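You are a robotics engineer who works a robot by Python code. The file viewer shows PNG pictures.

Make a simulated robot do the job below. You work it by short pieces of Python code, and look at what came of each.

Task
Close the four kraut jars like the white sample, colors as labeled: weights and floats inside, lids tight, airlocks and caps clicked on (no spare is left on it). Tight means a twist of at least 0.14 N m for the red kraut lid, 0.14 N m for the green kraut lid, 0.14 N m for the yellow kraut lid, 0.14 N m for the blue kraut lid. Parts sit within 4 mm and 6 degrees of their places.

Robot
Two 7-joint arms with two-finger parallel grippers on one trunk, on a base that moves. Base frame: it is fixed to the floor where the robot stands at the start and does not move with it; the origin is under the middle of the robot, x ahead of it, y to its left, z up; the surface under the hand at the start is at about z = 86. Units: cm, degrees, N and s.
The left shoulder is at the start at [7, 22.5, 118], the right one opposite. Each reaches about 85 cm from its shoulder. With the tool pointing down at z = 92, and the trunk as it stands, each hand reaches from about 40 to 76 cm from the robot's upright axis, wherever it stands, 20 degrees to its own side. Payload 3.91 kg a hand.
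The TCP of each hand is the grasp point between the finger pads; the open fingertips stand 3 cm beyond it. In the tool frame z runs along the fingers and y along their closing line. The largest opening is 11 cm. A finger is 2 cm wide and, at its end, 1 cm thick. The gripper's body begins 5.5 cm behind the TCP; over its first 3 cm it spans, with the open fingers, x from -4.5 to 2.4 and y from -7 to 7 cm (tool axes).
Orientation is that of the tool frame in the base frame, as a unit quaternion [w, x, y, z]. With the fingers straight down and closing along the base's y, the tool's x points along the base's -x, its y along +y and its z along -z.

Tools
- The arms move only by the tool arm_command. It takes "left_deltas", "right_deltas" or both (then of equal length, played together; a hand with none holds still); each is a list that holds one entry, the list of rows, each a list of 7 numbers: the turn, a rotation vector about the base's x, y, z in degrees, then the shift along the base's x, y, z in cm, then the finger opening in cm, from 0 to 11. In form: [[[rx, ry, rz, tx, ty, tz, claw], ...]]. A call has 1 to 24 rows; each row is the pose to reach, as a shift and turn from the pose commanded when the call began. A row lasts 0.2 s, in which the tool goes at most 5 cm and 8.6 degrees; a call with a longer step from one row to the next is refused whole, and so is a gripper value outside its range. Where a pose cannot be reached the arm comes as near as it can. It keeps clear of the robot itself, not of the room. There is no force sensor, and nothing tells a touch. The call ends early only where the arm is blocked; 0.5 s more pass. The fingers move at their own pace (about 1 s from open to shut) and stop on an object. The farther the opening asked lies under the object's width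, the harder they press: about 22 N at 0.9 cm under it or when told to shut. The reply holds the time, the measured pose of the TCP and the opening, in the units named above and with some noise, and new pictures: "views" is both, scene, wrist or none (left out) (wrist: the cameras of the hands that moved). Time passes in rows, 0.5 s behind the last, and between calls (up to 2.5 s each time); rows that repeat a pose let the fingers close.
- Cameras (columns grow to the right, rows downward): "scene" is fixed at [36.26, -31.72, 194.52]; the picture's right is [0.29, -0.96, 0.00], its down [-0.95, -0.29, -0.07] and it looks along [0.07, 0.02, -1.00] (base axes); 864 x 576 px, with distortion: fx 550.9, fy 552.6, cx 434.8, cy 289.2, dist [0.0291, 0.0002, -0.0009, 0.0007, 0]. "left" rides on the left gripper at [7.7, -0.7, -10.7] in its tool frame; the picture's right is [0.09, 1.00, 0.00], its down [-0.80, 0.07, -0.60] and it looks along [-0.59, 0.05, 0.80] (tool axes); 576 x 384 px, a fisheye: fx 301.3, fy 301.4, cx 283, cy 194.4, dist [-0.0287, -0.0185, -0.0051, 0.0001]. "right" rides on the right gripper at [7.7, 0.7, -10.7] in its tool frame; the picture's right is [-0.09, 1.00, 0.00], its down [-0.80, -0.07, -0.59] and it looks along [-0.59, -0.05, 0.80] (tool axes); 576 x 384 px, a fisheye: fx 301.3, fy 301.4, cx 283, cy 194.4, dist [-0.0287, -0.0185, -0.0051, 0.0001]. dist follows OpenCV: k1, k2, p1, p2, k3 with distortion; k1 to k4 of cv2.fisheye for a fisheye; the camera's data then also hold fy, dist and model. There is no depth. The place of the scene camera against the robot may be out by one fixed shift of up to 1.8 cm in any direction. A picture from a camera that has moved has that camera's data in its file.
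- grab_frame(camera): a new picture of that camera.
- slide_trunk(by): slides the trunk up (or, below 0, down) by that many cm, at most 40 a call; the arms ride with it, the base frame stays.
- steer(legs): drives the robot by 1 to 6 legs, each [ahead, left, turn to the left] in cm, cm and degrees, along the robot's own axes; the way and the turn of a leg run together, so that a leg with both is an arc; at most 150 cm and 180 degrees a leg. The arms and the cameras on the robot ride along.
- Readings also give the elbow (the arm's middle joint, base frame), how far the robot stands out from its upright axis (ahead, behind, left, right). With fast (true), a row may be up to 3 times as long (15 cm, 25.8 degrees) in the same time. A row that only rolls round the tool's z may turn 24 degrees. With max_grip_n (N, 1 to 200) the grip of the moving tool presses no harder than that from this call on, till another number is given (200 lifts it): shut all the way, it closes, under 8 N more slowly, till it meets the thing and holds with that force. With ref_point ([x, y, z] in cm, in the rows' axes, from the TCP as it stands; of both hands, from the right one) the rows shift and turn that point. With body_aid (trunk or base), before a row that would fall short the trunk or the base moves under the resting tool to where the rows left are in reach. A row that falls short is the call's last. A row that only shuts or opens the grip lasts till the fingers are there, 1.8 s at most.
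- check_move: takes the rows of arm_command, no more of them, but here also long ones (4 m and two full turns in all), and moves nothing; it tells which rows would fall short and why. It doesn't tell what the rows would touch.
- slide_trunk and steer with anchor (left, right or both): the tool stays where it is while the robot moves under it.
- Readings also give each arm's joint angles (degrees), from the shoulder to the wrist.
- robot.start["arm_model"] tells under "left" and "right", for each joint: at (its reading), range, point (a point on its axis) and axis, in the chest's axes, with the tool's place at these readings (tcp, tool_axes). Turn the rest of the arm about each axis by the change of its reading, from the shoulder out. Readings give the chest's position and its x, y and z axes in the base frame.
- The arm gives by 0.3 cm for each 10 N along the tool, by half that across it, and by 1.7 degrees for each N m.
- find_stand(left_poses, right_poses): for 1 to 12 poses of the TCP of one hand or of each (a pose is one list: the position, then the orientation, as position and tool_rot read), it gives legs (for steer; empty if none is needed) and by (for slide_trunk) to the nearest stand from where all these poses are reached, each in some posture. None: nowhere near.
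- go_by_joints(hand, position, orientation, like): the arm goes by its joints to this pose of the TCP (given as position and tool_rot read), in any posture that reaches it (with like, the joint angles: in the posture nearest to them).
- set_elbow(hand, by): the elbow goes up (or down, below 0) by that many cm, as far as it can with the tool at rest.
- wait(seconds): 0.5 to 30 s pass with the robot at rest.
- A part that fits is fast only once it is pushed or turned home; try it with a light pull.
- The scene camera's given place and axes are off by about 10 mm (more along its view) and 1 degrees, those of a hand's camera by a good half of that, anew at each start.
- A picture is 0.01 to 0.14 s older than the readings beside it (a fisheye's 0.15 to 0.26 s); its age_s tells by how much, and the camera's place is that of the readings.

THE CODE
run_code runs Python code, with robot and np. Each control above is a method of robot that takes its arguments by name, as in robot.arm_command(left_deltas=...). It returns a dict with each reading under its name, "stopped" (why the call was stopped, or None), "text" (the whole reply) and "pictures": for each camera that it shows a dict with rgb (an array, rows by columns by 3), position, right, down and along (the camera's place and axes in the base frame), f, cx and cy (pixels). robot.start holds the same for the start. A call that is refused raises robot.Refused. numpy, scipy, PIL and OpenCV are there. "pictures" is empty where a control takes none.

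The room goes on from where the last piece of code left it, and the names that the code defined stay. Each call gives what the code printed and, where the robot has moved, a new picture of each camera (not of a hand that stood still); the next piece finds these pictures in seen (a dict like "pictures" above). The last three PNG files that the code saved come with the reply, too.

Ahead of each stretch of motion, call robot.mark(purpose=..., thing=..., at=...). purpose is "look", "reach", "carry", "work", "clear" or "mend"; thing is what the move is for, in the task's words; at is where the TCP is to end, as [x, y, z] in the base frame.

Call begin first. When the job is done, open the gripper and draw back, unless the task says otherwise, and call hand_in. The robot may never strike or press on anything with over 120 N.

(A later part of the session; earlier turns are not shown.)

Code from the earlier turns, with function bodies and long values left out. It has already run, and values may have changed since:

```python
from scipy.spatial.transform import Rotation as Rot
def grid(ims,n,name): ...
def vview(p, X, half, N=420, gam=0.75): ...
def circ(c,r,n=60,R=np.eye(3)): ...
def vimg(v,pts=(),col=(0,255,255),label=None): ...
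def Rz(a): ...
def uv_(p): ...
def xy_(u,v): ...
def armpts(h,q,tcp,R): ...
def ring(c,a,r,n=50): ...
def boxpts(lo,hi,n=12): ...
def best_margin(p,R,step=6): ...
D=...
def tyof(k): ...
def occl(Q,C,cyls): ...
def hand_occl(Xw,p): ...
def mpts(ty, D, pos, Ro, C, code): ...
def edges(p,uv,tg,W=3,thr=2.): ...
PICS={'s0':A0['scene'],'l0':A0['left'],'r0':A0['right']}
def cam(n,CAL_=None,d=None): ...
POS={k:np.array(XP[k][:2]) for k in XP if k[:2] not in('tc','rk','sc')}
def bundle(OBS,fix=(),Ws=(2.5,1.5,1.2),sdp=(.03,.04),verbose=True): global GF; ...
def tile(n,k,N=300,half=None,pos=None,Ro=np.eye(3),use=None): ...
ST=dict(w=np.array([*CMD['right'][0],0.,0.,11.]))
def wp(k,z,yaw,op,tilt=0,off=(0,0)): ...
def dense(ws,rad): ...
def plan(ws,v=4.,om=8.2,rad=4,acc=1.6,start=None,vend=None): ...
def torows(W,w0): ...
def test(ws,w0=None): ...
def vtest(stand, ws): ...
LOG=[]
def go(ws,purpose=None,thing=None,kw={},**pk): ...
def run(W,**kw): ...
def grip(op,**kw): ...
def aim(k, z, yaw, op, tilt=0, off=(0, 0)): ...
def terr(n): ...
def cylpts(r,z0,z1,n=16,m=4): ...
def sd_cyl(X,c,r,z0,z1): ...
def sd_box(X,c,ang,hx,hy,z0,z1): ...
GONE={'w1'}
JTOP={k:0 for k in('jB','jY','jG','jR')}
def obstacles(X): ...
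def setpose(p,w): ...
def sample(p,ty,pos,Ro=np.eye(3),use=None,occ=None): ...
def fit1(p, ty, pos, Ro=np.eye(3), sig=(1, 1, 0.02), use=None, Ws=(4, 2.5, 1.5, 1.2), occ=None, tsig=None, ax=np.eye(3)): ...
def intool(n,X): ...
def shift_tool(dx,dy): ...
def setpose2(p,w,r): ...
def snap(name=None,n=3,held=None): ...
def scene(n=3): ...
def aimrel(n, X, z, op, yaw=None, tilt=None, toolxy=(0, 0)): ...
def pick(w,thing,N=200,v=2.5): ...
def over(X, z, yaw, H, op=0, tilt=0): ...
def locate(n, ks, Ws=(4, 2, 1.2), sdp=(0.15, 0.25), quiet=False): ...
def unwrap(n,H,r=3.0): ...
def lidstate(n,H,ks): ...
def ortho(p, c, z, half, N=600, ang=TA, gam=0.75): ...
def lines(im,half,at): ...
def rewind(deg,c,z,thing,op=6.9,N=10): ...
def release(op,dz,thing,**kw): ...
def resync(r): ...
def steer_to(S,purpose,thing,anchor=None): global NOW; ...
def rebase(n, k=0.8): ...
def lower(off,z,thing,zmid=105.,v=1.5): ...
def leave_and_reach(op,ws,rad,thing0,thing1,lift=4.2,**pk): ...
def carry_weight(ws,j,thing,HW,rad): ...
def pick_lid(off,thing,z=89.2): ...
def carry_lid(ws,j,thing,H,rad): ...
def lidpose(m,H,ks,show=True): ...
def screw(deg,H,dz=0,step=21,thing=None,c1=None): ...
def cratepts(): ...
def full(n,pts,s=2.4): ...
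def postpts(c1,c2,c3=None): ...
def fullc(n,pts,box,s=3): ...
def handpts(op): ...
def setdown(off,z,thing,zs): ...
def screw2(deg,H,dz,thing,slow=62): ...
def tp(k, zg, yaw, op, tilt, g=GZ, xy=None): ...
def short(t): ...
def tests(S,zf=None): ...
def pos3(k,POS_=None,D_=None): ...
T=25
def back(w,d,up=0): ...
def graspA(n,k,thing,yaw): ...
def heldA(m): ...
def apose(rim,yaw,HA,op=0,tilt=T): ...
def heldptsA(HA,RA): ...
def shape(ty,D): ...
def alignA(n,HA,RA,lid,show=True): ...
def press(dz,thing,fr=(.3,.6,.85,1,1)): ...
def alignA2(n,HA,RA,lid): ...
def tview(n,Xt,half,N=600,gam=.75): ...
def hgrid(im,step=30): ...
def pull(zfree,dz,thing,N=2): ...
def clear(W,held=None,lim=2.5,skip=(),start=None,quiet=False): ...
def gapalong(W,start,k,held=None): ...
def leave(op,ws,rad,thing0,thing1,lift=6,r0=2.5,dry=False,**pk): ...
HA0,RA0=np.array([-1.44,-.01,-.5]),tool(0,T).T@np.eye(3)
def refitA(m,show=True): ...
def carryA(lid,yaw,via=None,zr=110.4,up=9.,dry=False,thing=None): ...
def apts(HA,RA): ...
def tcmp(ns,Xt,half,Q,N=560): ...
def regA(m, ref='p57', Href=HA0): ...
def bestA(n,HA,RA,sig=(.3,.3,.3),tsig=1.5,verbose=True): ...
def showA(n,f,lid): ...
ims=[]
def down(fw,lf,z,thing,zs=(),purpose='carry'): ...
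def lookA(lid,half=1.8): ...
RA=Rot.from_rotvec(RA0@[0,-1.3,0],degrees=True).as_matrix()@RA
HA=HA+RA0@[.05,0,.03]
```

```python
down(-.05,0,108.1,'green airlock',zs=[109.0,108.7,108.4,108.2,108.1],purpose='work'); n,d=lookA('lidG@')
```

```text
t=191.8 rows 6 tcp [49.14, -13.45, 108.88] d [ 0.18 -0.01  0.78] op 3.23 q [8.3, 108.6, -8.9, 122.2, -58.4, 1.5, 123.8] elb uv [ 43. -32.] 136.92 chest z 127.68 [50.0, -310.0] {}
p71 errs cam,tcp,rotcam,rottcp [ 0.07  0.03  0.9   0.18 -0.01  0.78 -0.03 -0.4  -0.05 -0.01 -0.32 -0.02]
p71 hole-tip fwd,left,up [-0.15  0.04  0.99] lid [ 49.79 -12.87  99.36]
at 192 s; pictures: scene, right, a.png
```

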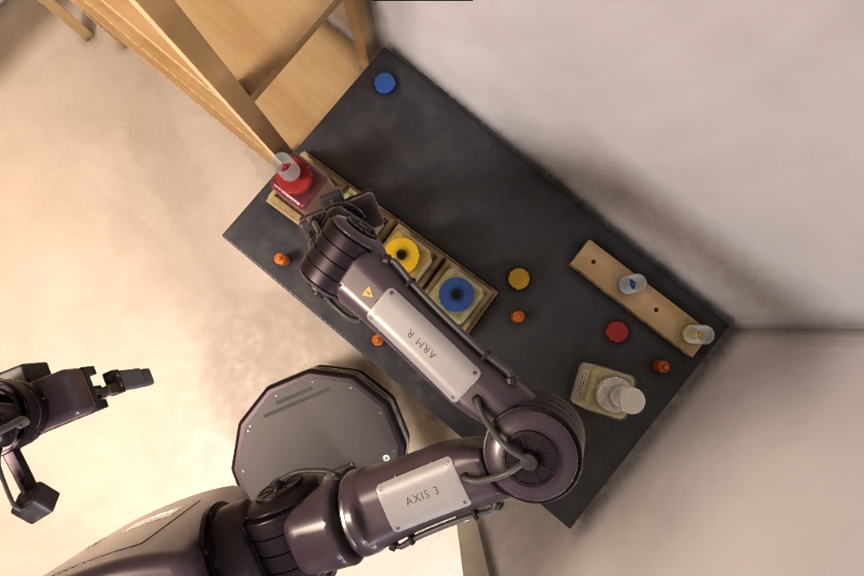

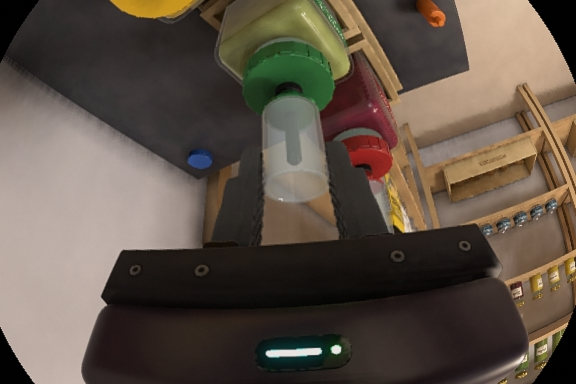

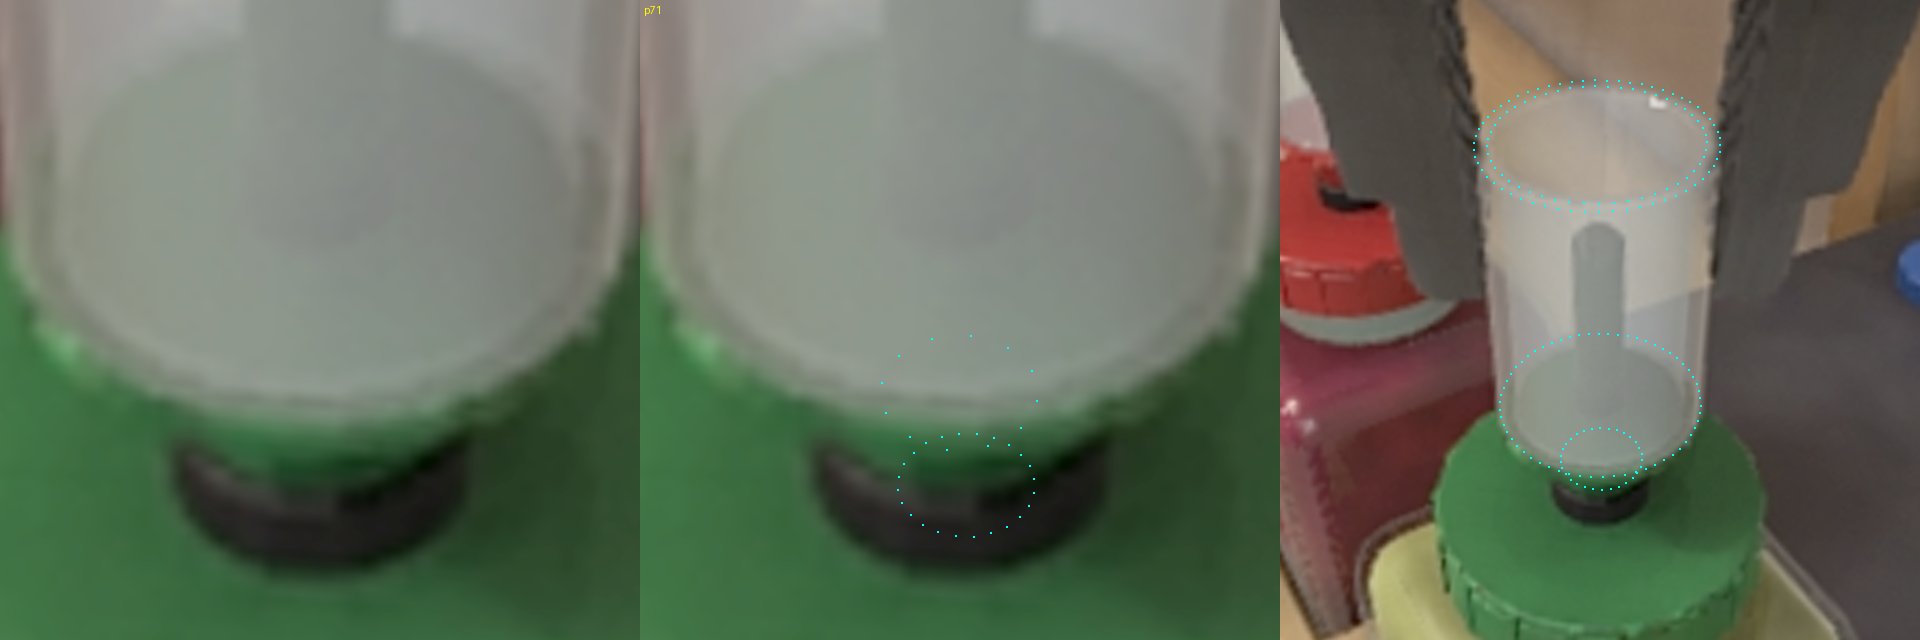

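```python
pull(108.95,.7,'green airlock',2)
HAp=HA.copy(); n=snap(); f=bestA(n,HA+RA@[0,0,-.55],RA,sig=(.15,.15,.3)); d=showA(n,f,'lidG@'); print('slid',RA0.T@(intool(n,f['pos'])-HAp))
```

```text
t=192.6 rows 2 tcp [49.16, -13.47, 108.89] d [ 0.2  -0.03 -0.06] op 3.23 q [9.3, 108.7, -9.6, 122.5, -58.5, 1.7, 123.9] elb uv [ 43. -32.] 136.9 chest z 127.58 [50.0, -310.0] {}
t=193.6 rows 3 tcp [49.14, -13.42, 109.5] d [ 0.18  0.02 -0.15] op 3.29 q [8.7, 109.1, -8.0, 122.2, -59.5, 2.7, 124.3] elb uv [ 43. -32.] 137.14 chest z 127.59 [50.0, -310.0] {}
p72 errs cam,tcp,rotcam,rottcp [ 0.17  0.05 -0.01  0.18  0.02 -0.15 -0.32  0.01 -0.12 -0.11  0.02 -0.14]
[-0.27  0.03  1.48] [-0.3  0.3] 165 0.216
[-0.24  0.02  1.42] [-0.5  0.3] 168 0.22
[-0.23  0.03  1.4 ] [-0.6  0.3] 169 0.235
[-0.12  0.03  1.35] [-2.2  0.3] 169 0.272
hole [ 49.91 -12.74 101.75] rim [ 49.75 -12.84 108.36] hole-tip (fwd,left,up) [0.15 0.02 0.89]
slid [-0.02  0.03 -0.5 ]
at 194 s; pictures: scene, right, a.png
```

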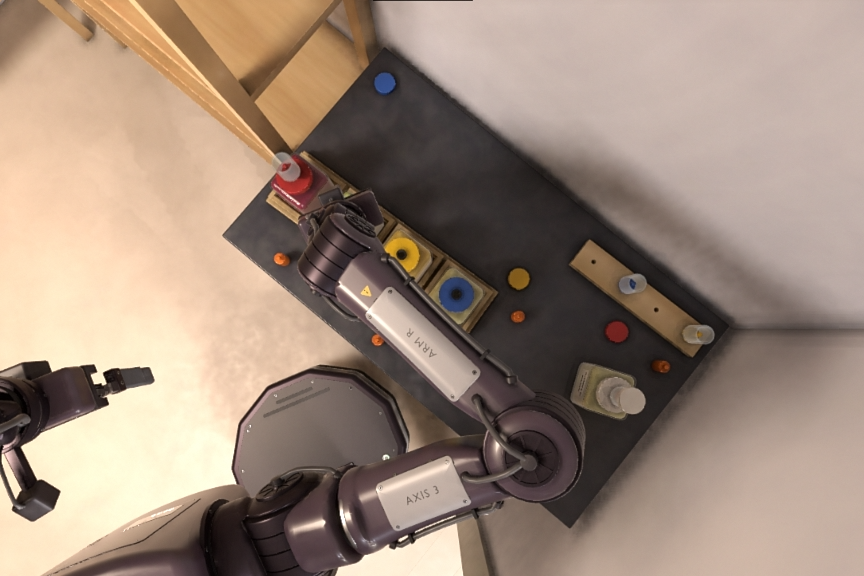

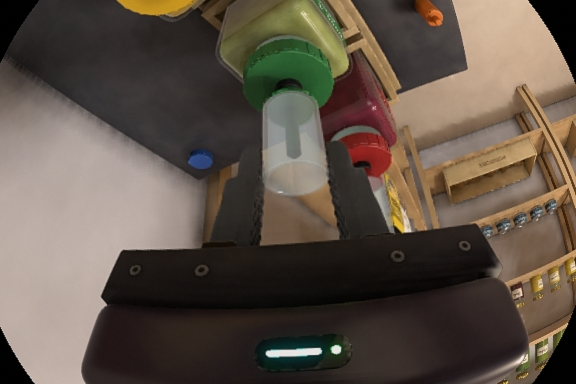

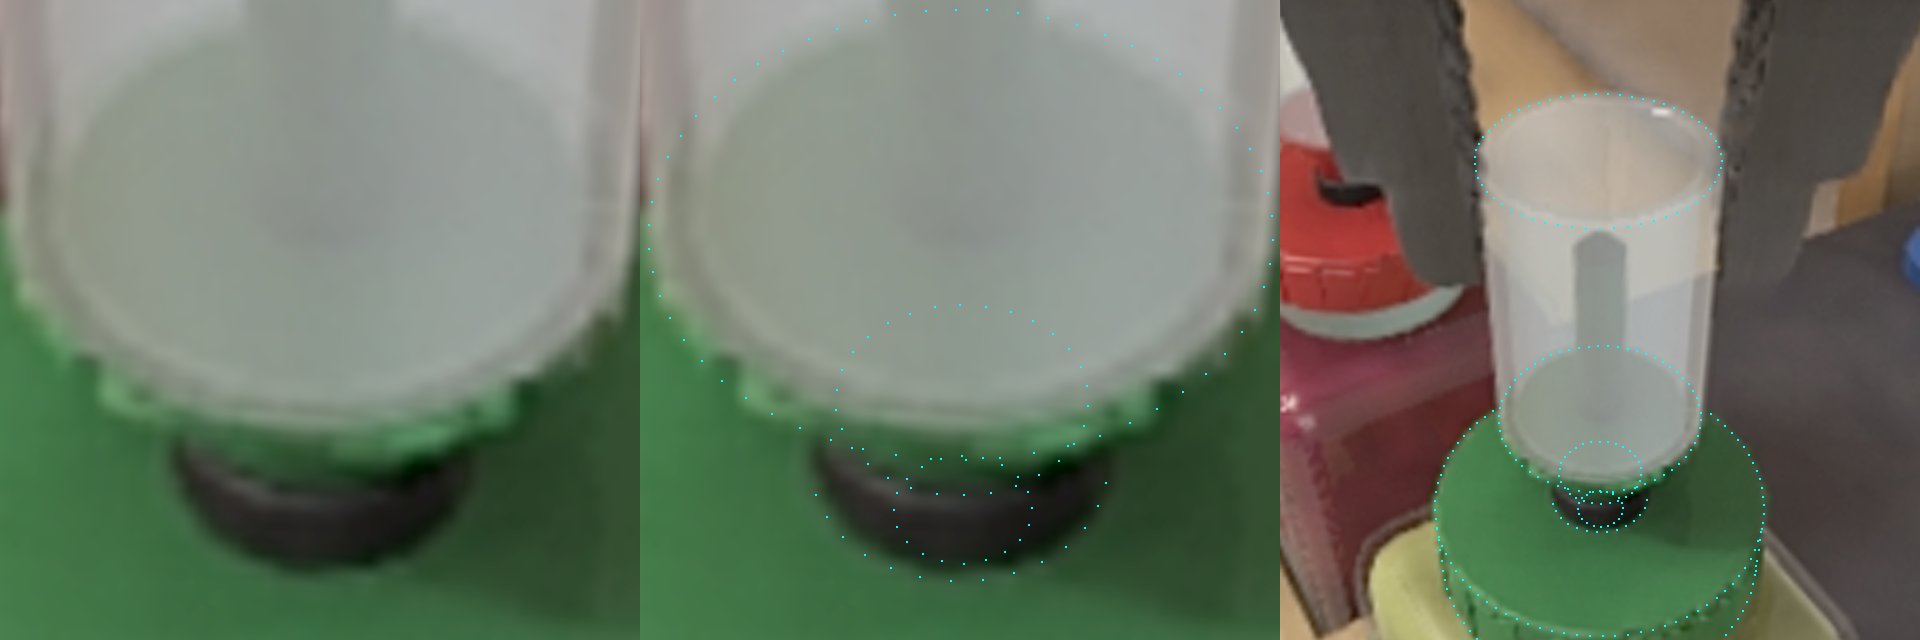

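```python
JTOP['jG']=2; POS['aG@']=POS['lidG@'].copy()
g=tp('aY',91.3,-52,4.7,T); h=back(g,6.5); print(g,h)
h2=back(g,13)
leave(4.7,[h],[],'green airlock','yellow airlock',lift=4.5,vend=.6,dry=True)
leave(4.7,[h2,h],[5],'green airlock','yellow airlock',lift=4.5,vend=.6,dry=True)
clear(plan([g],start=h),start=h)
```

```text
[ 48.89 -78.83  93.11 -52.    25.     4.7 ] [ 47.2  -76.66  99.   -52.    25.     4.7 ]
rows 21 clearances {'finger-jG': (0.5, 1.0), 'camera-sample': (0.7, 20.0)}
every row is in reach
rows 21 clearances {'finger-jG': (0.5, 1.0), 'camera-sample': (0.6, 20.0)}
every row is in reach
rows 4 clearances {'camera-sample': (0.8, 0.0), 'finger-aY': (0.7, 4.0), 'finger-rack': (2.1, 4.0), 'body-wallR': (2.5, 4.0)}
at 194 s; pictures: scene
```

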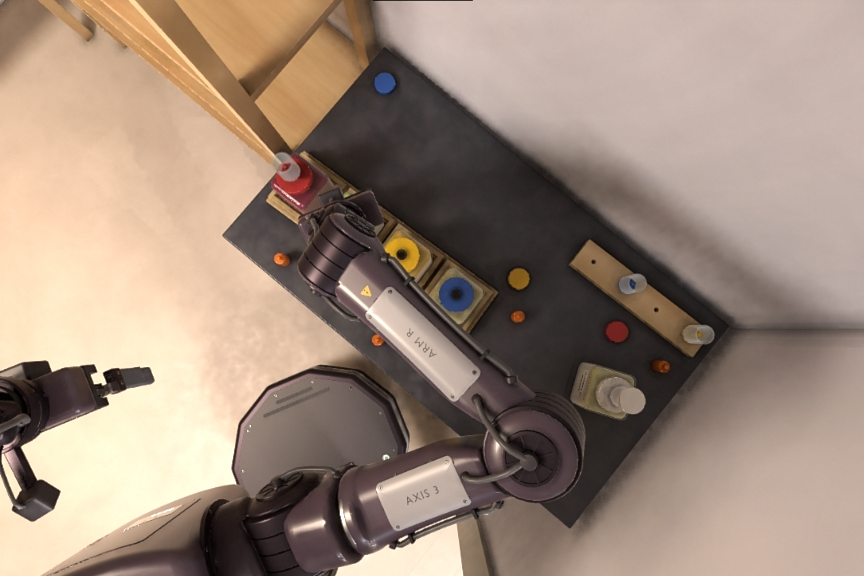

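```python
for yaw in(-52,-58,-64,-70,-76):
    g=tp('aY',91.3,yaw,4.7,T); h=g.copy(); h[2]+=5.6; h[:2]-=(Rz(yaw)@[1.2,0,0])[:2]
    w=ST['w'].copy(); w[5]=4.7; a=w.copy(); a[2]+=4.5
    print(yaw,h); clear(np.vstack([plan([a,h],rad=[2.5],start=w),plan([g],start=h)]),start=w,lim=4); print(test([a,h,g]))
```

```text
-52 [ 48.15 -77.88  98.71 -52.    25.     4.7 ]
rows 24 clearances {'finger-jG': (0.5, 1.0), 'camera-sample': (1.2, 18.3), 'finger-aY': (0.7, 24.0), 'body-wallR': (2.5, 24.0), 'finger-wallR': (3.4, 24.0), 'finger-rack': (2.1, 24.0), 'finger-table': (3.9, 24.0)}
every row is in reach
-58 [ 48.33 -77.76  98.71 -58.    25.     4.7 ]
rows 24 clearances {'finger-jG': (0.5, 1.0), 'camera-sample': (2.7, 24.0), 'finger-aY': (0.7, 24.0), 'body-wallR': (2.9, 24.0), 'finger-wallR': (3.4, 24.0), 'finger-rack': (2.1, 24.0), 'finger-table': (3.9, 24.0)}
every row is in reach
-64 [ 48.52 -77.66  98.71 -64.    25.     4.7 ]
rows 24 clearances {'finger-jG': (0.5, 1.0), 'finger-aB': (3.9, 16.7), 'finger-aY': (0.7, 24.0), 'body-wallR': (3.3, 24.0), 'finger-wallR': (3.5, 24.0), 'finger-rack': (2.1, 24.0), 'camera-sample': (3.4, 24.0), 'finger-table': (3.9, 24.0)}
every row is in reach
-70 [ 48.71 -77.57  98.71 -70.    25.     4.7 ]
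rows 24 clearances {'finger-jG': (0.5, 1.0), 'finger-aB': (3.8, 16.3), 'finger-aY': (0.7, 24.0), 'finger-wallR': (3.7, 24.0), 'finger-rack': (2.1, 24.0), 'body-wallB': (3.8, 24.0), 'body-wallR': (3.8, 24.0), 'finger-wallB': (4.0, 24.0), 'finger-table': (3.9, 24.0), 'finger-f2': (3.9, 24.0)}
every row is in reach
-76 [ 48.92 -77.51  98.71 -76.    25.     4.7 ]
rows 24 clearances {'finger-jG': (0.5, 1.0), 'finger-aB': (3.7, 16.3), 'finger-aY': (0.7, 24.0), 'body-wallB': (3.3, 24.0), 'finger-rack': (2.1, 24.0), 'finger-wallB': (3.8, 24.0), 'finger-wallR': (3.9, 24.0), 'finger-f2': (3.7, 24.0), 'finger-table': (3.9, 24.0)}
every row is in reach
at 194 s; pictures: scene
```

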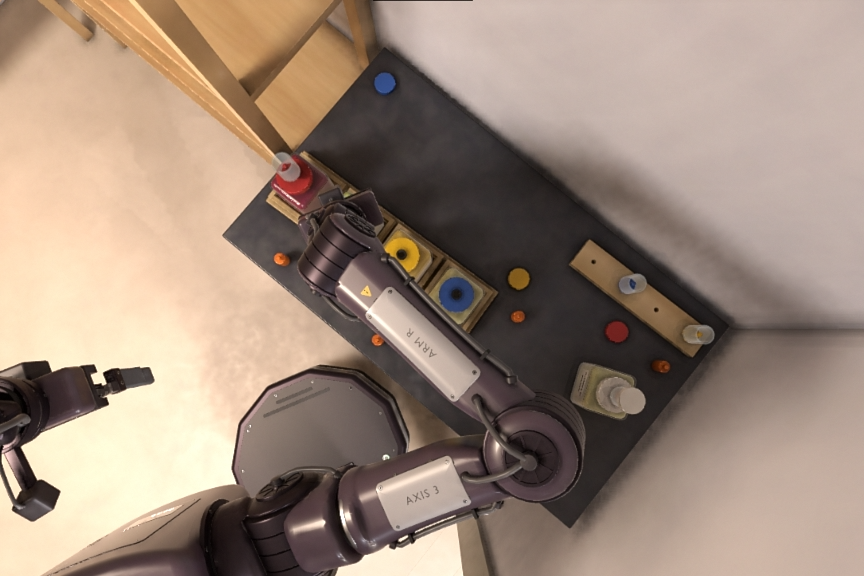

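```python
print([(round(r['clock']),np.round(uv_(r['right_elbow'])).tolist()) for W_,r in LOG if W_[-1][1]<-66])
yaw=-68; g=tp('aY',91.3,yaw,4.7,T); h=g.copy(); h[2]+=5.6; h[:2]-=(Rz(yaw)@[1.2,0,0])[:2]
if leave(4.7,[h],[],'green airlock','yellow airlock',lift=4.5,vend=.4):
    n=snap(); p=cam(n); f=fit1(p,'a',pos3('aY'),sig=(.5,.5,.05),Ws=(2.5,1.5,1.2)); print(f['pos'],POS['aY'],f['n'],f['med'],p['tool'][0]-ST['w'][:3])
    vimg(vview(p,f['pos']-[0,0,3.2],6,900),[f['X']]).save('a.png')
```

```text
[(164, [36.0, -41.0]), (166, [40.0, -39.0])]
rows 22 clearances {'finger-jG': (0.5, 1.0), 'finger-aY': (1.7, 21.7)}
every row is in reach
t=194.5 rows 1 tcp [49.08, -13.34, 109.48] d [ 0.12  0.1  -0.17] op 4.69 q [8.6, 109.2, -7.8, 122.1, -59.6, 3.0, 124.3] elb uv [ 43. -32.] 137.14 chest z 127.59 [50.0, -310.0] {}
t=199.3 rows 22 tcp [48.73, -77.44, 98.66] d [ 0.08  0.16 -0.05] op 4.69 q [48.4, 109.5, -99.3, 51.1, -43.4, 17.3, 156.9] elb uv [ 40. -38.] 132.53 chest z 127.57 [140.0, -360.0] {}
p73 errs cam,tcp,rotcam,rottcp [ 0.04  0.24 -0.1   0.08  0.16 -0.05  0.39  0.19 -0.14  0.41  0.2   0.03]
[ 49.43 -79.43  94.29] [ 49.41 -79.5 ] 180 0.25414482258297244 [ 0.05  0.16 -0.06]
at 199 s; pictures: scene, right, a.png
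```

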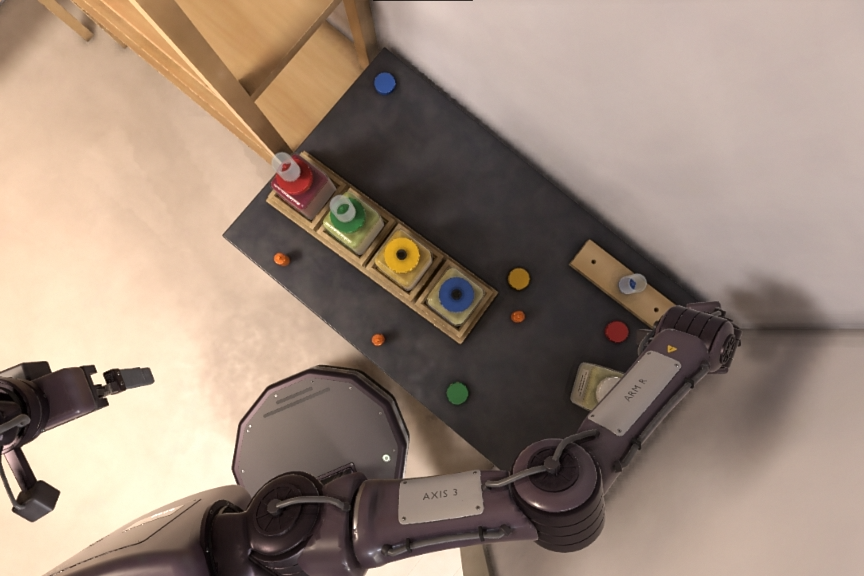

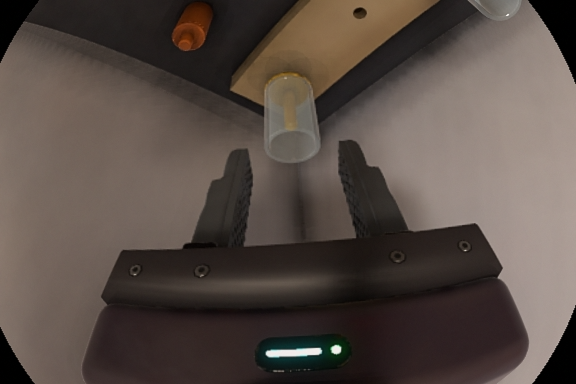

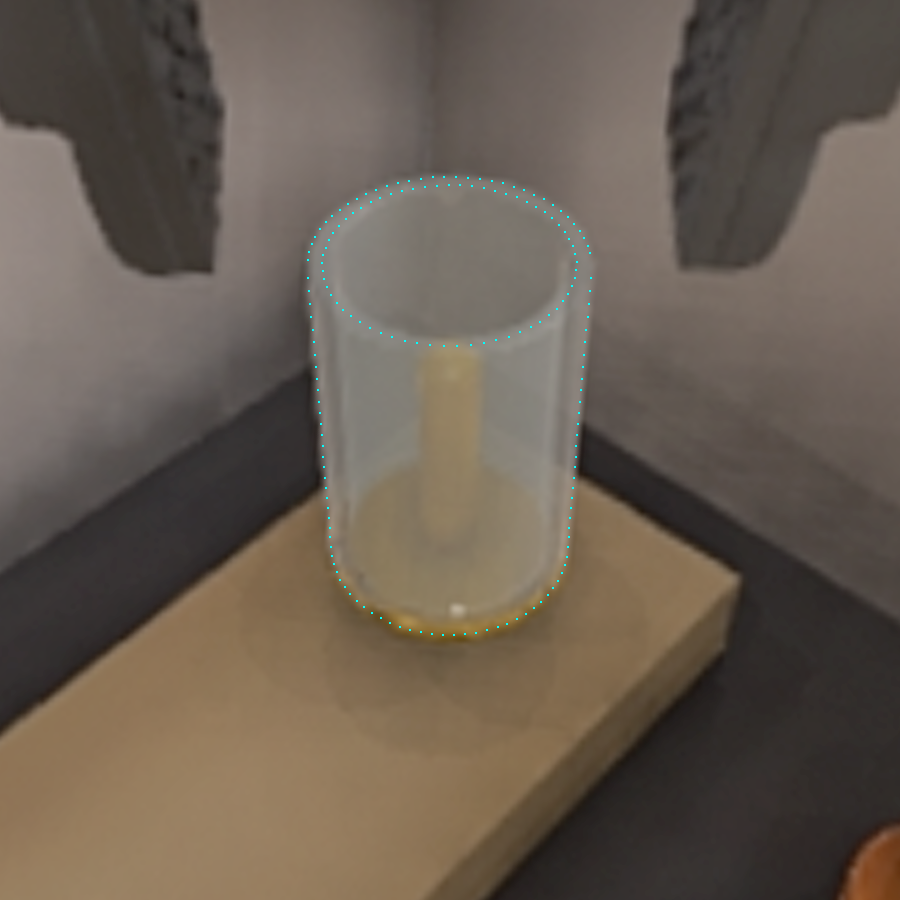

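```python
m=graspA(n,'aY','yellow airlock',yaw); GONE.add('aY'); o=regA(m)
grid(tcmp(['p57','p65',m],HA0+RA0@[0,0,-3],4,apts(HA0,RA0),640),3,'a.png')
```

```text
fit [ 49.43 -79.43  94.29] [ 49.41 -79.5 ] err [ 0.05  0.16 -0.06]
t=201.7 rows 6 tcp [49.14, -78.71, 93.2] d [0.07 0.07 0.03] op 3.24 q [54.4, 100.0, -118.6, 41.6, -31.8, 23.6, 165.7] elb uv [ 42. -36.] 128.65 chest z 127.57 [140.0, -360.0] {}
p74 errs cam,tcp,rotcam,rottcp [0.14 0.22 0.06 0.07 0.07 0.03 0.34 0.41 0.01 0.38 0.39 0.15]
rim in tool [-1.25 -0.07 -0.62] axis in tool [-0.44 -0.02 -0.9 ] tilt [ 1.7  -0.43] [0.03 0.05 0.04 0.36 0.25] 100 0.21911241427487071
shift right, down (cm) top / bottom [[0.0, 0.04, 0.76], [-0.02, 0.02, 0.59]] tcp z [(np.float64(93.15), 93.04), (np.float64(93.21), 93.2)]
at 202 s; pictures: scene, right, a.png
```

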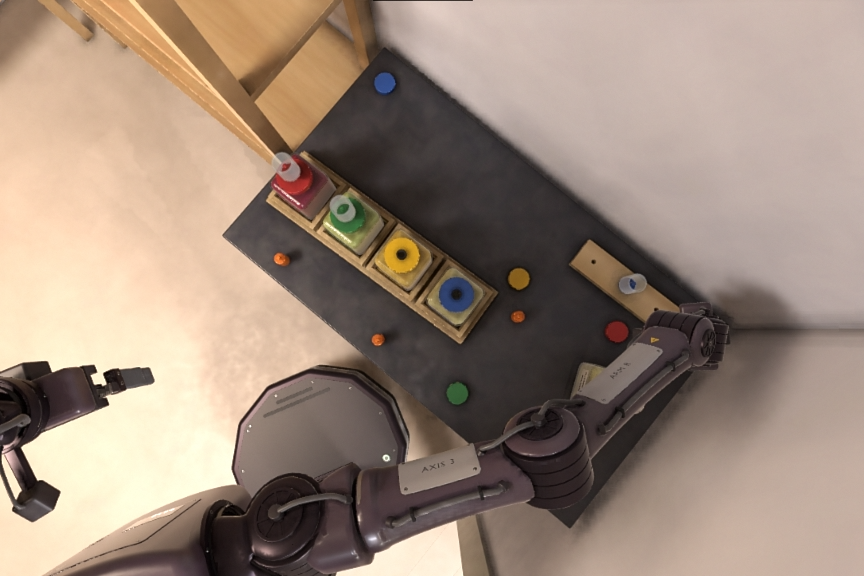

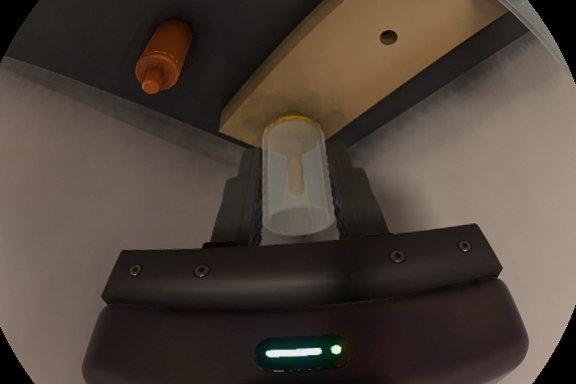

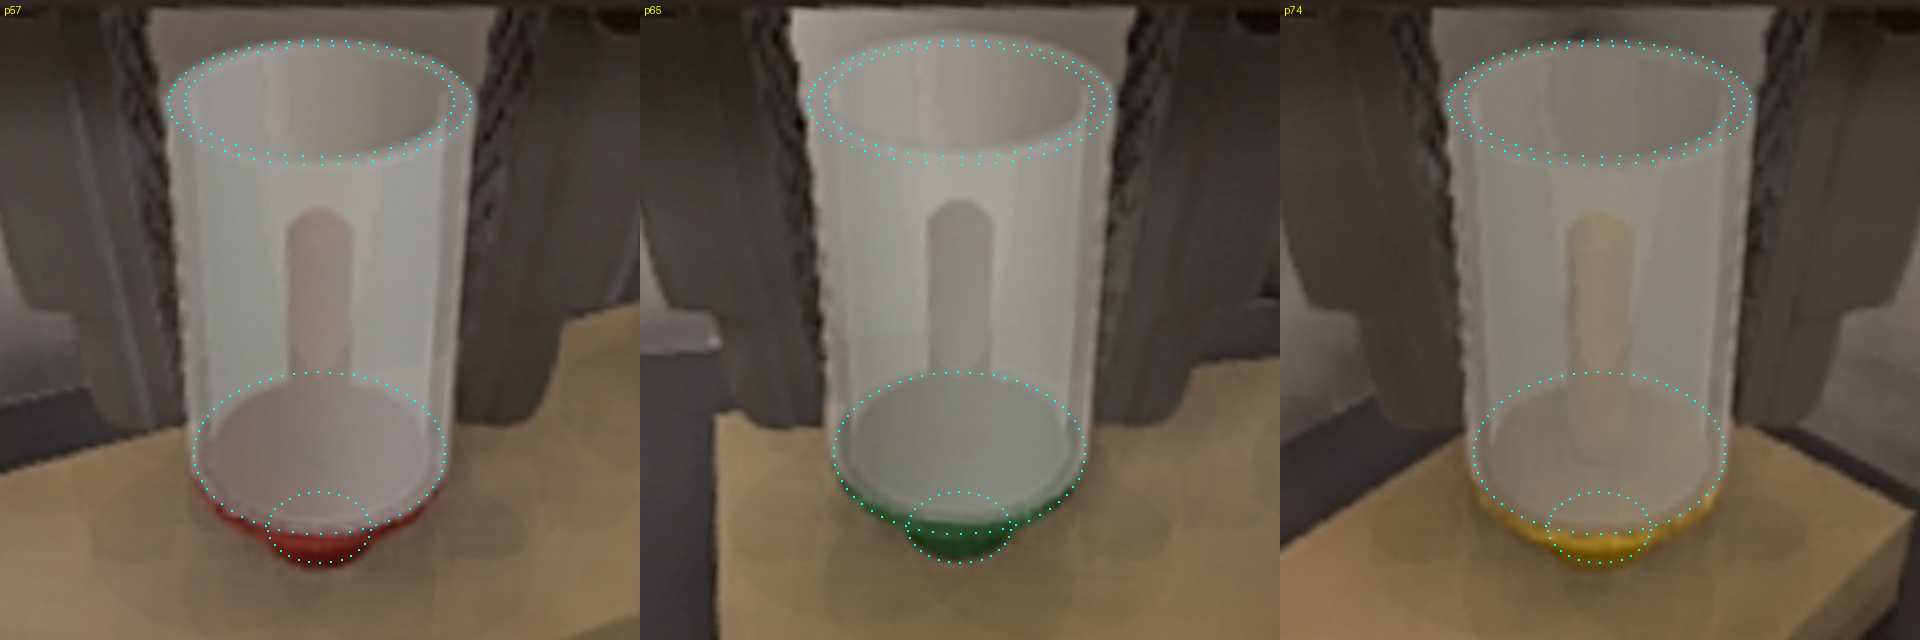

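```python
HA=HA0+RA0@[0,0,-.04]; RA=RA0.copy()
def carryA(lid,yaw,via=None,zr=112.2,up=12.,over_=3.5,dry=False,thing=None):
    w=ST['w'].copy(); W0=np.array([w+[0,0,z,0,0,0] for z in(.25,.6,1.1,1.8)]); a=w.copy(); a[2]+=up
    e=apose([*(POS[lid]-[0,.05]),zr],yaw,HA); b=e.copy(); b[2]+=over_
    ws=[a]+([] if via is None else via)+[b,e]; rad=[5]+[6]*(0 if via is None else len(via))+[2.8]
    W1=plan(ws,rad=rad,vend=.35,start=W0[-1]); W=np.vstack([W0,W1])
    H=np.vstack([heldptsA(HA,RA),heldptsA(HA+RA@[0,0,-2],RA)]); clear(W[6:],H,start=np.r_[W[5][:5],3.3],lim=3.5); t_=test(ws); print(t_,len(W))
    if dry or not t_.startswith('every'): return W
    robot.mark(purpose='carry',thing=thing,at=[round(float(x),1) for x in e[:3]])
    if len(W)<=24: run(W)
    else: run(W0); run(W1)
    return W
W=carryA('lidY@',30,up=15,dry=True); print(W)
```

```text
rows 20 clearances {'held-table': (3.3, 0.0), 'held-rack': (1.5, 0.0), 'held-jY': (0.4, 20.0)}
every row is in reach 26
[[ 49.07 -78.78  93.42 -68.    25.     0.  ]
 [ 49.07 -78.78  93.77 -68.    25.     0.  ]
 [ 49.07 -78.78  94.27 -68.    25.     0.  ]
 [ 49.07 -78.78  94.97 -68.    25.     0.  ]
 [ 49.07 -78.78  95.95 -68.    25.     0.  ]
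 [ 49.07 -78.78  98.47 -68.    25.     0.  ]
 [ 49.07 -78.78 102.28 -68.    25.     0.  ]
 [ 49.03 -78.16 106.14 -66.9   25.     0.  ]
 [ 48.81 -75.15 108.5  -61.48  25.     0.  ]
 [ 48.53 -71.26 109.07 -54.47  25.     0.  ]
 [ 48.25 -67.35 109.54 -47.43  25.     0.  ]
 [ 47.96 -63.43 110.01 -40.39  25.     0.  ]
 [ 47.68 -59.52 110.47 -33.35  25.     0.  ]
 [ 47.4  -55.61 110.94 -26.31  25.     0.  ]
 [ 47.11 -51.7  111.41 -19.27  25.     0.  ]
 [ 46.83 -47.79 111.88 -12.23  25.     0.  ]
 [ 46.55 -43.87 112.34  -5.19  25.     0.  ]
 [ 46.26 -39.96 112.81   1.85  25.     0.  ]
 [ 45.98 -36.05 113.28   8.89  25.     0.  ]
 [ 45.72 -32.43 113.71  15.41  25.     0.  ]
 [ 45.49 -29.35 114.08  20.95  25.     0.  ]
 [ 45.31 -26.81 114.37  25.53  25.     0.  ]
 [ 45.17 -24.94 113.82  28.89  25.     0.  ]
 [ 45.13 -24.36 112.49  29.93  25.     0.  ]
 [ 45.13 -24.32 111.57  30.    25.     0.  ]
 [ 45.13 -24.32 111.18  30.    25.     0.  ]]
at 202 s; pictures: scene
```

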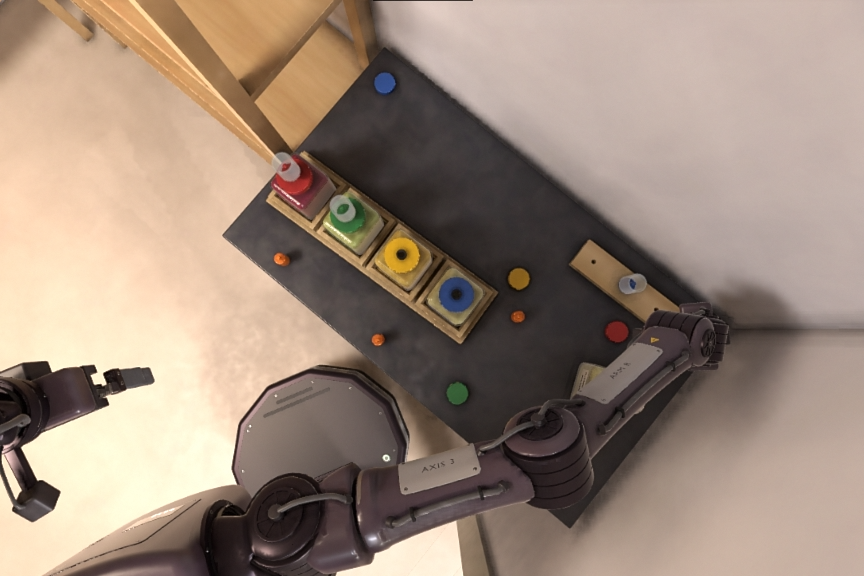

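```python
def easeout(thing):
    w=ST['w'].copy(); W0=np.array([w+[0,0,z,0,0,0] for z in(.25,.6,1.1,1.8,2.4)])
    robot.mark(purpose='carry',thing=thing,at=[round(float(x),1) for x in W0[-1][:3]]); run(W0)
    k=snap(); o=regA(k); grid(tcmp([m,k],HA0+RA0@[0,0,-3.6],4.8,np.vstack([apts(HA,RA),circ([0,0,-7.5],.41,20)@RA.T+HA]),760),2,'a.png'); return k
n=easeout('yellow airlock')
```

```text
t=203.3 rows 5 tcp [49.27, -78.68, 95.45] d [ 0.2   0.1  -0.12] op 3.24 q [52.1, 102.6, -110.5, 42.5, -37.3, 22.3, 160.3] elb uv [ 42. -37.] 129.84 chest z 127.57 [140.0, -360.0] {}
p75 errs cam,tcp,rotcam,rottcp [ 0.16  0.09  0.06  0.2   0.1  -0.12  0.38  0.45 -0.03  0.28  0.46  0.13]
shift right, down (cm) top / bottom [[0.0, 0.02, 0.76], [0.0, 0.0, 0.68]] tcp z [(np.float64(93.15), 93.04), (np.float64(95.55), 95.45)]
at 203 s; pictures: scene, right, a.png
```

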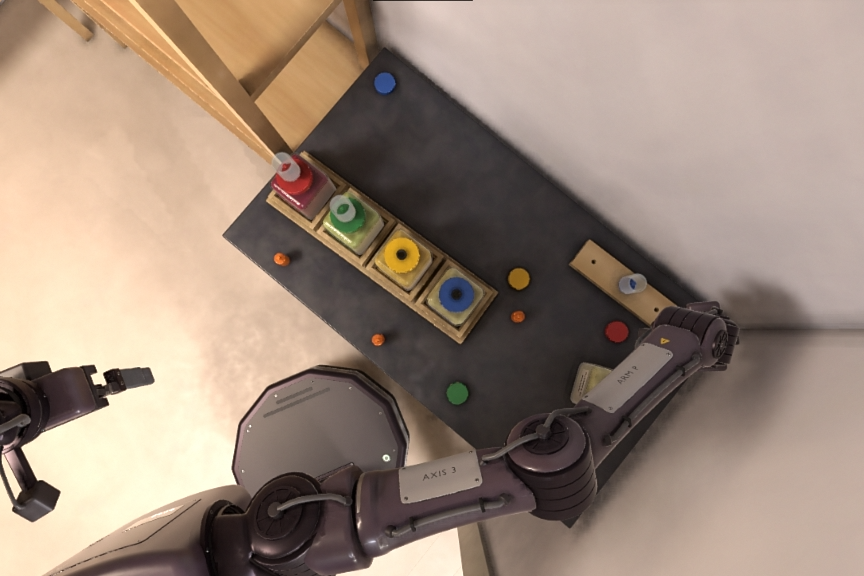

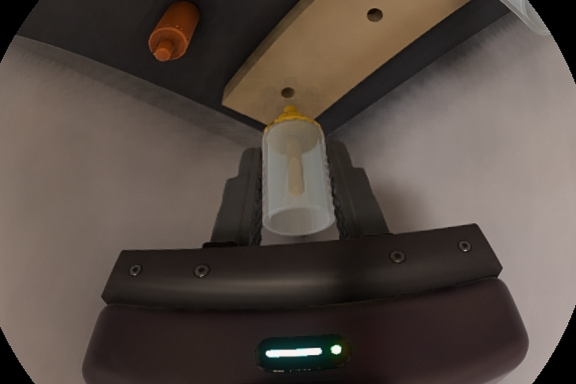

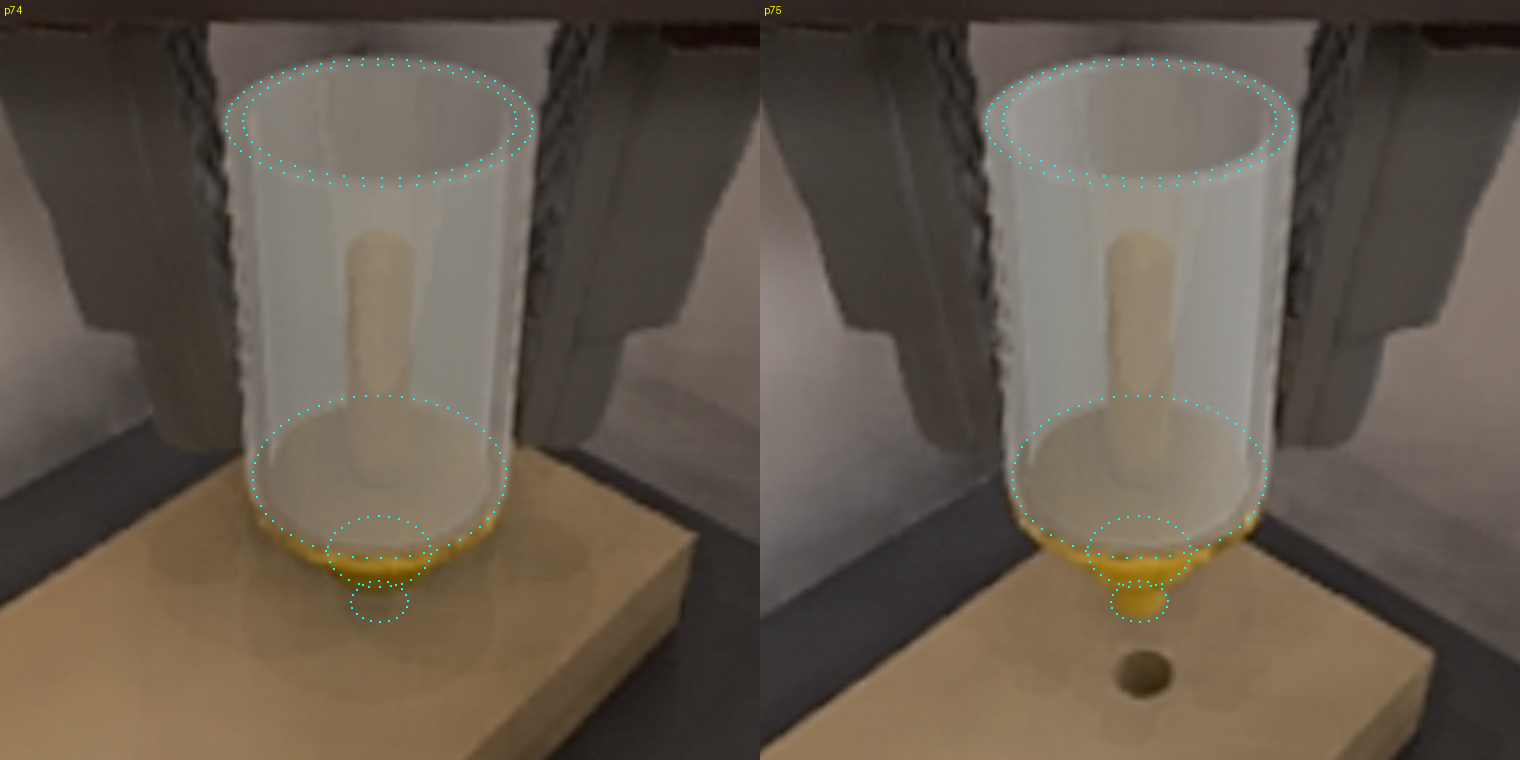

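```python
HA=HA0+RA0@[0,0,-.02]
def carryA(lid,yaw,via=None,zr=110.2,up=10.,over_=4.5,dry=False,thing=None):
    w=ST['w'].copy(); a=w.copy(); a[2]+=up
    e=apose([*(POS[lid]-[.05,.05]),zr],yaw,HA); b=e.copy(); b[2]+=over_
    ws=[a]+([] if via is None else via)+[b,e]; rad=[5]+[6]*(0 if via is None else len(via))+[3.4]
    W=plan(ws,rad=rad,vend=.3); c=clear(W[1:],heldptsA(HA,RA),start=np.r_[W[0][:5],3.3],lim=3.5); t_=test(ws); print(t_,len(W))
    own=lid.replace('lid','j')[:2]
    if dry or not t_.startswith('every') or any(v[0]<1.5 for k,v in c.items() if k[1] not in(own,'rack','table')): return None
    robot.mark(purpose='carry',thing=thing,at=[round(float(x),1) for x in e[:3]]); return run(W)
if carryA('lidY@',30,up=11.5,thing='yellow airlock'): n,d=lookA('lidY@'); o=regA(n)
```

```text
rows 22 clearances {'held-table': (3.4, 0.0), 'held-rack': (1.5, 0.0), 'held-jY': (0.4, 22.0)}
every row is in reach 23
t=208.2 rows 23 tcp [45.29, -24.28, 108.97] d [ 0.21  0.04 -0.19] op 3.24 q [51.4, 123.1, -53.4, 132.9, -56.2, 3.9, 121.9] elb uv [ 36. -41.] 137.81 chest z 127.79 [50.0, -300.0] {}
p76 errs cam,tcp,rotcam,rottcp [ 0.17  0.04 -0.1   0.21  0.04 -0.19  0.02  0.39 -0.02  0.06  0.28 -0.07]
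p76 hole-tip fwd,left,up [ 0.01 -0.03 -1.3 ] lid [ 46.18 -23.77  99.1 ]
shift right, down (cm) top / bottom [[0.0, 0.04, 0.69], [0.0, 0.02, 0.67]] tcp z [(np.float64(93.15), 93.04), (np.float64(109.04), 108.97)]
at 208 s; pictures: scene, right, a.png
```

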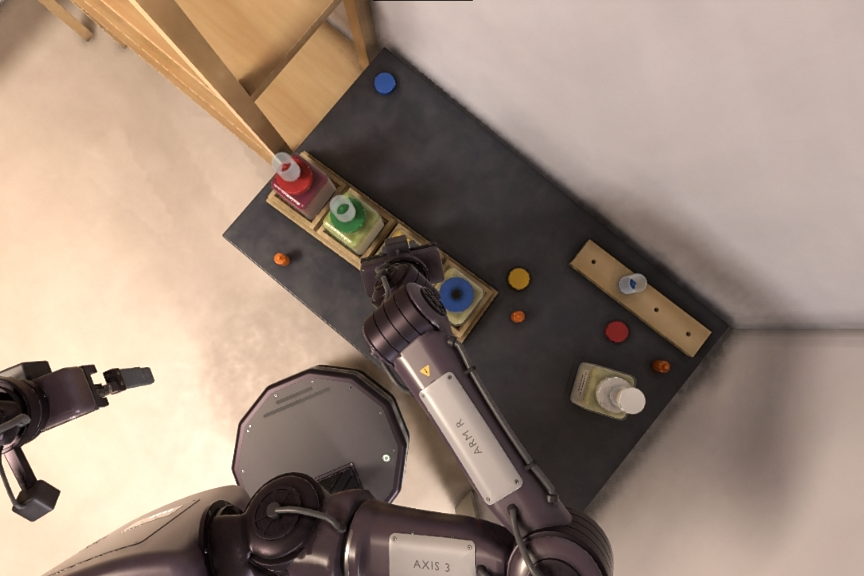

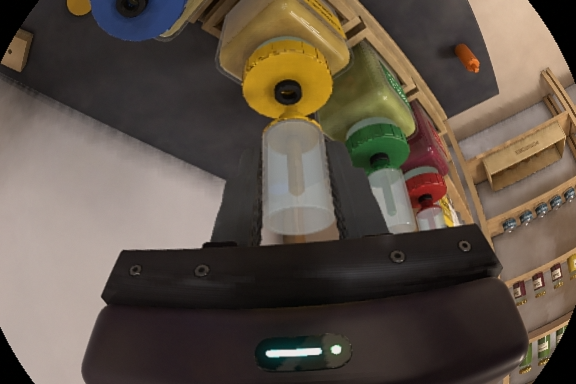

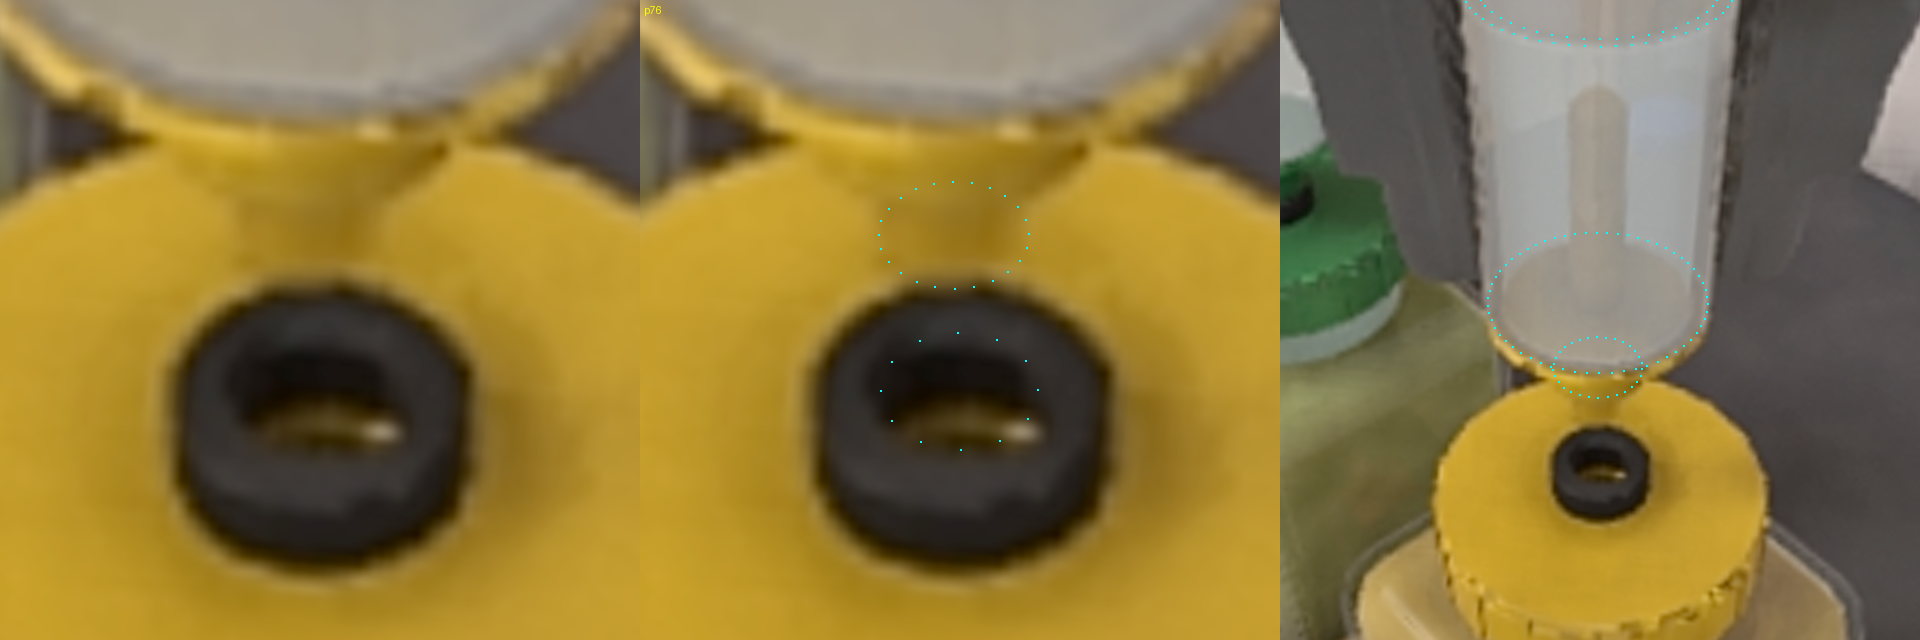

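```python
p=cam(n); t,R=p['tool']
for sz in(.01,.5):
    fl=fit1(p,'lid',pos3('lidY@'),sig=(.5,.5,sz),occ=[(t+R@HA,R@RA,[(1.75,-5.4,0),(.8,-6.5,-5.4),(.48,-7.8,-6.5)])],Ws=(4,2,1.2)); print(fl['pos'],Rz(30).T@(fl['pos']+[0,0,D['hg']]-(t+R@(HA+RA@[0,0,-7.5]))),fl['med'],fl['sd'])
down(-.07,-.03,ST['w'][2]-.72,'yellow airlock',zs=[ST['w'][2]-.45,ST['w'][2]-.68]); n,d=lookA('lidY@')
```

```text
[ 46.02 -23.82  99.39] [-0.15  0.01 -1.01] 0.47478276830435606 [0.01 0.01 0.01 0.   0.  ]
[ 46.2  -23.76  99.07] [ 0.03 -0.03 -1.33] 0.27800697174227473 [0.03 0.02 0.04 0.   0.  ]
t=208.9 rows 3 tcp [45.11, -24.28, 108.25] d [ 0.08  0.1  -0.19] op 3.24 q [51.2, 123.0, -54.8, 133.1, -55.0, 2.8, 121.7] elb uv [ 35. -41.] 137.95 chest z 127.79 [50.0, -300.0] {}
p77 errs cam,tcp,rotcam,rottcp [ 0.05  0.01  0.09  0.08  0.1  -0.19  0.03  0.28 -0.05  0.08  0.29 -0.17]
p77 hole-tip fwd,left,up [ 0.08  0.07 -0.58] lid [ 46.05 -23.69  99.18]
at 209 s; pictures: scene, right, a.png
```

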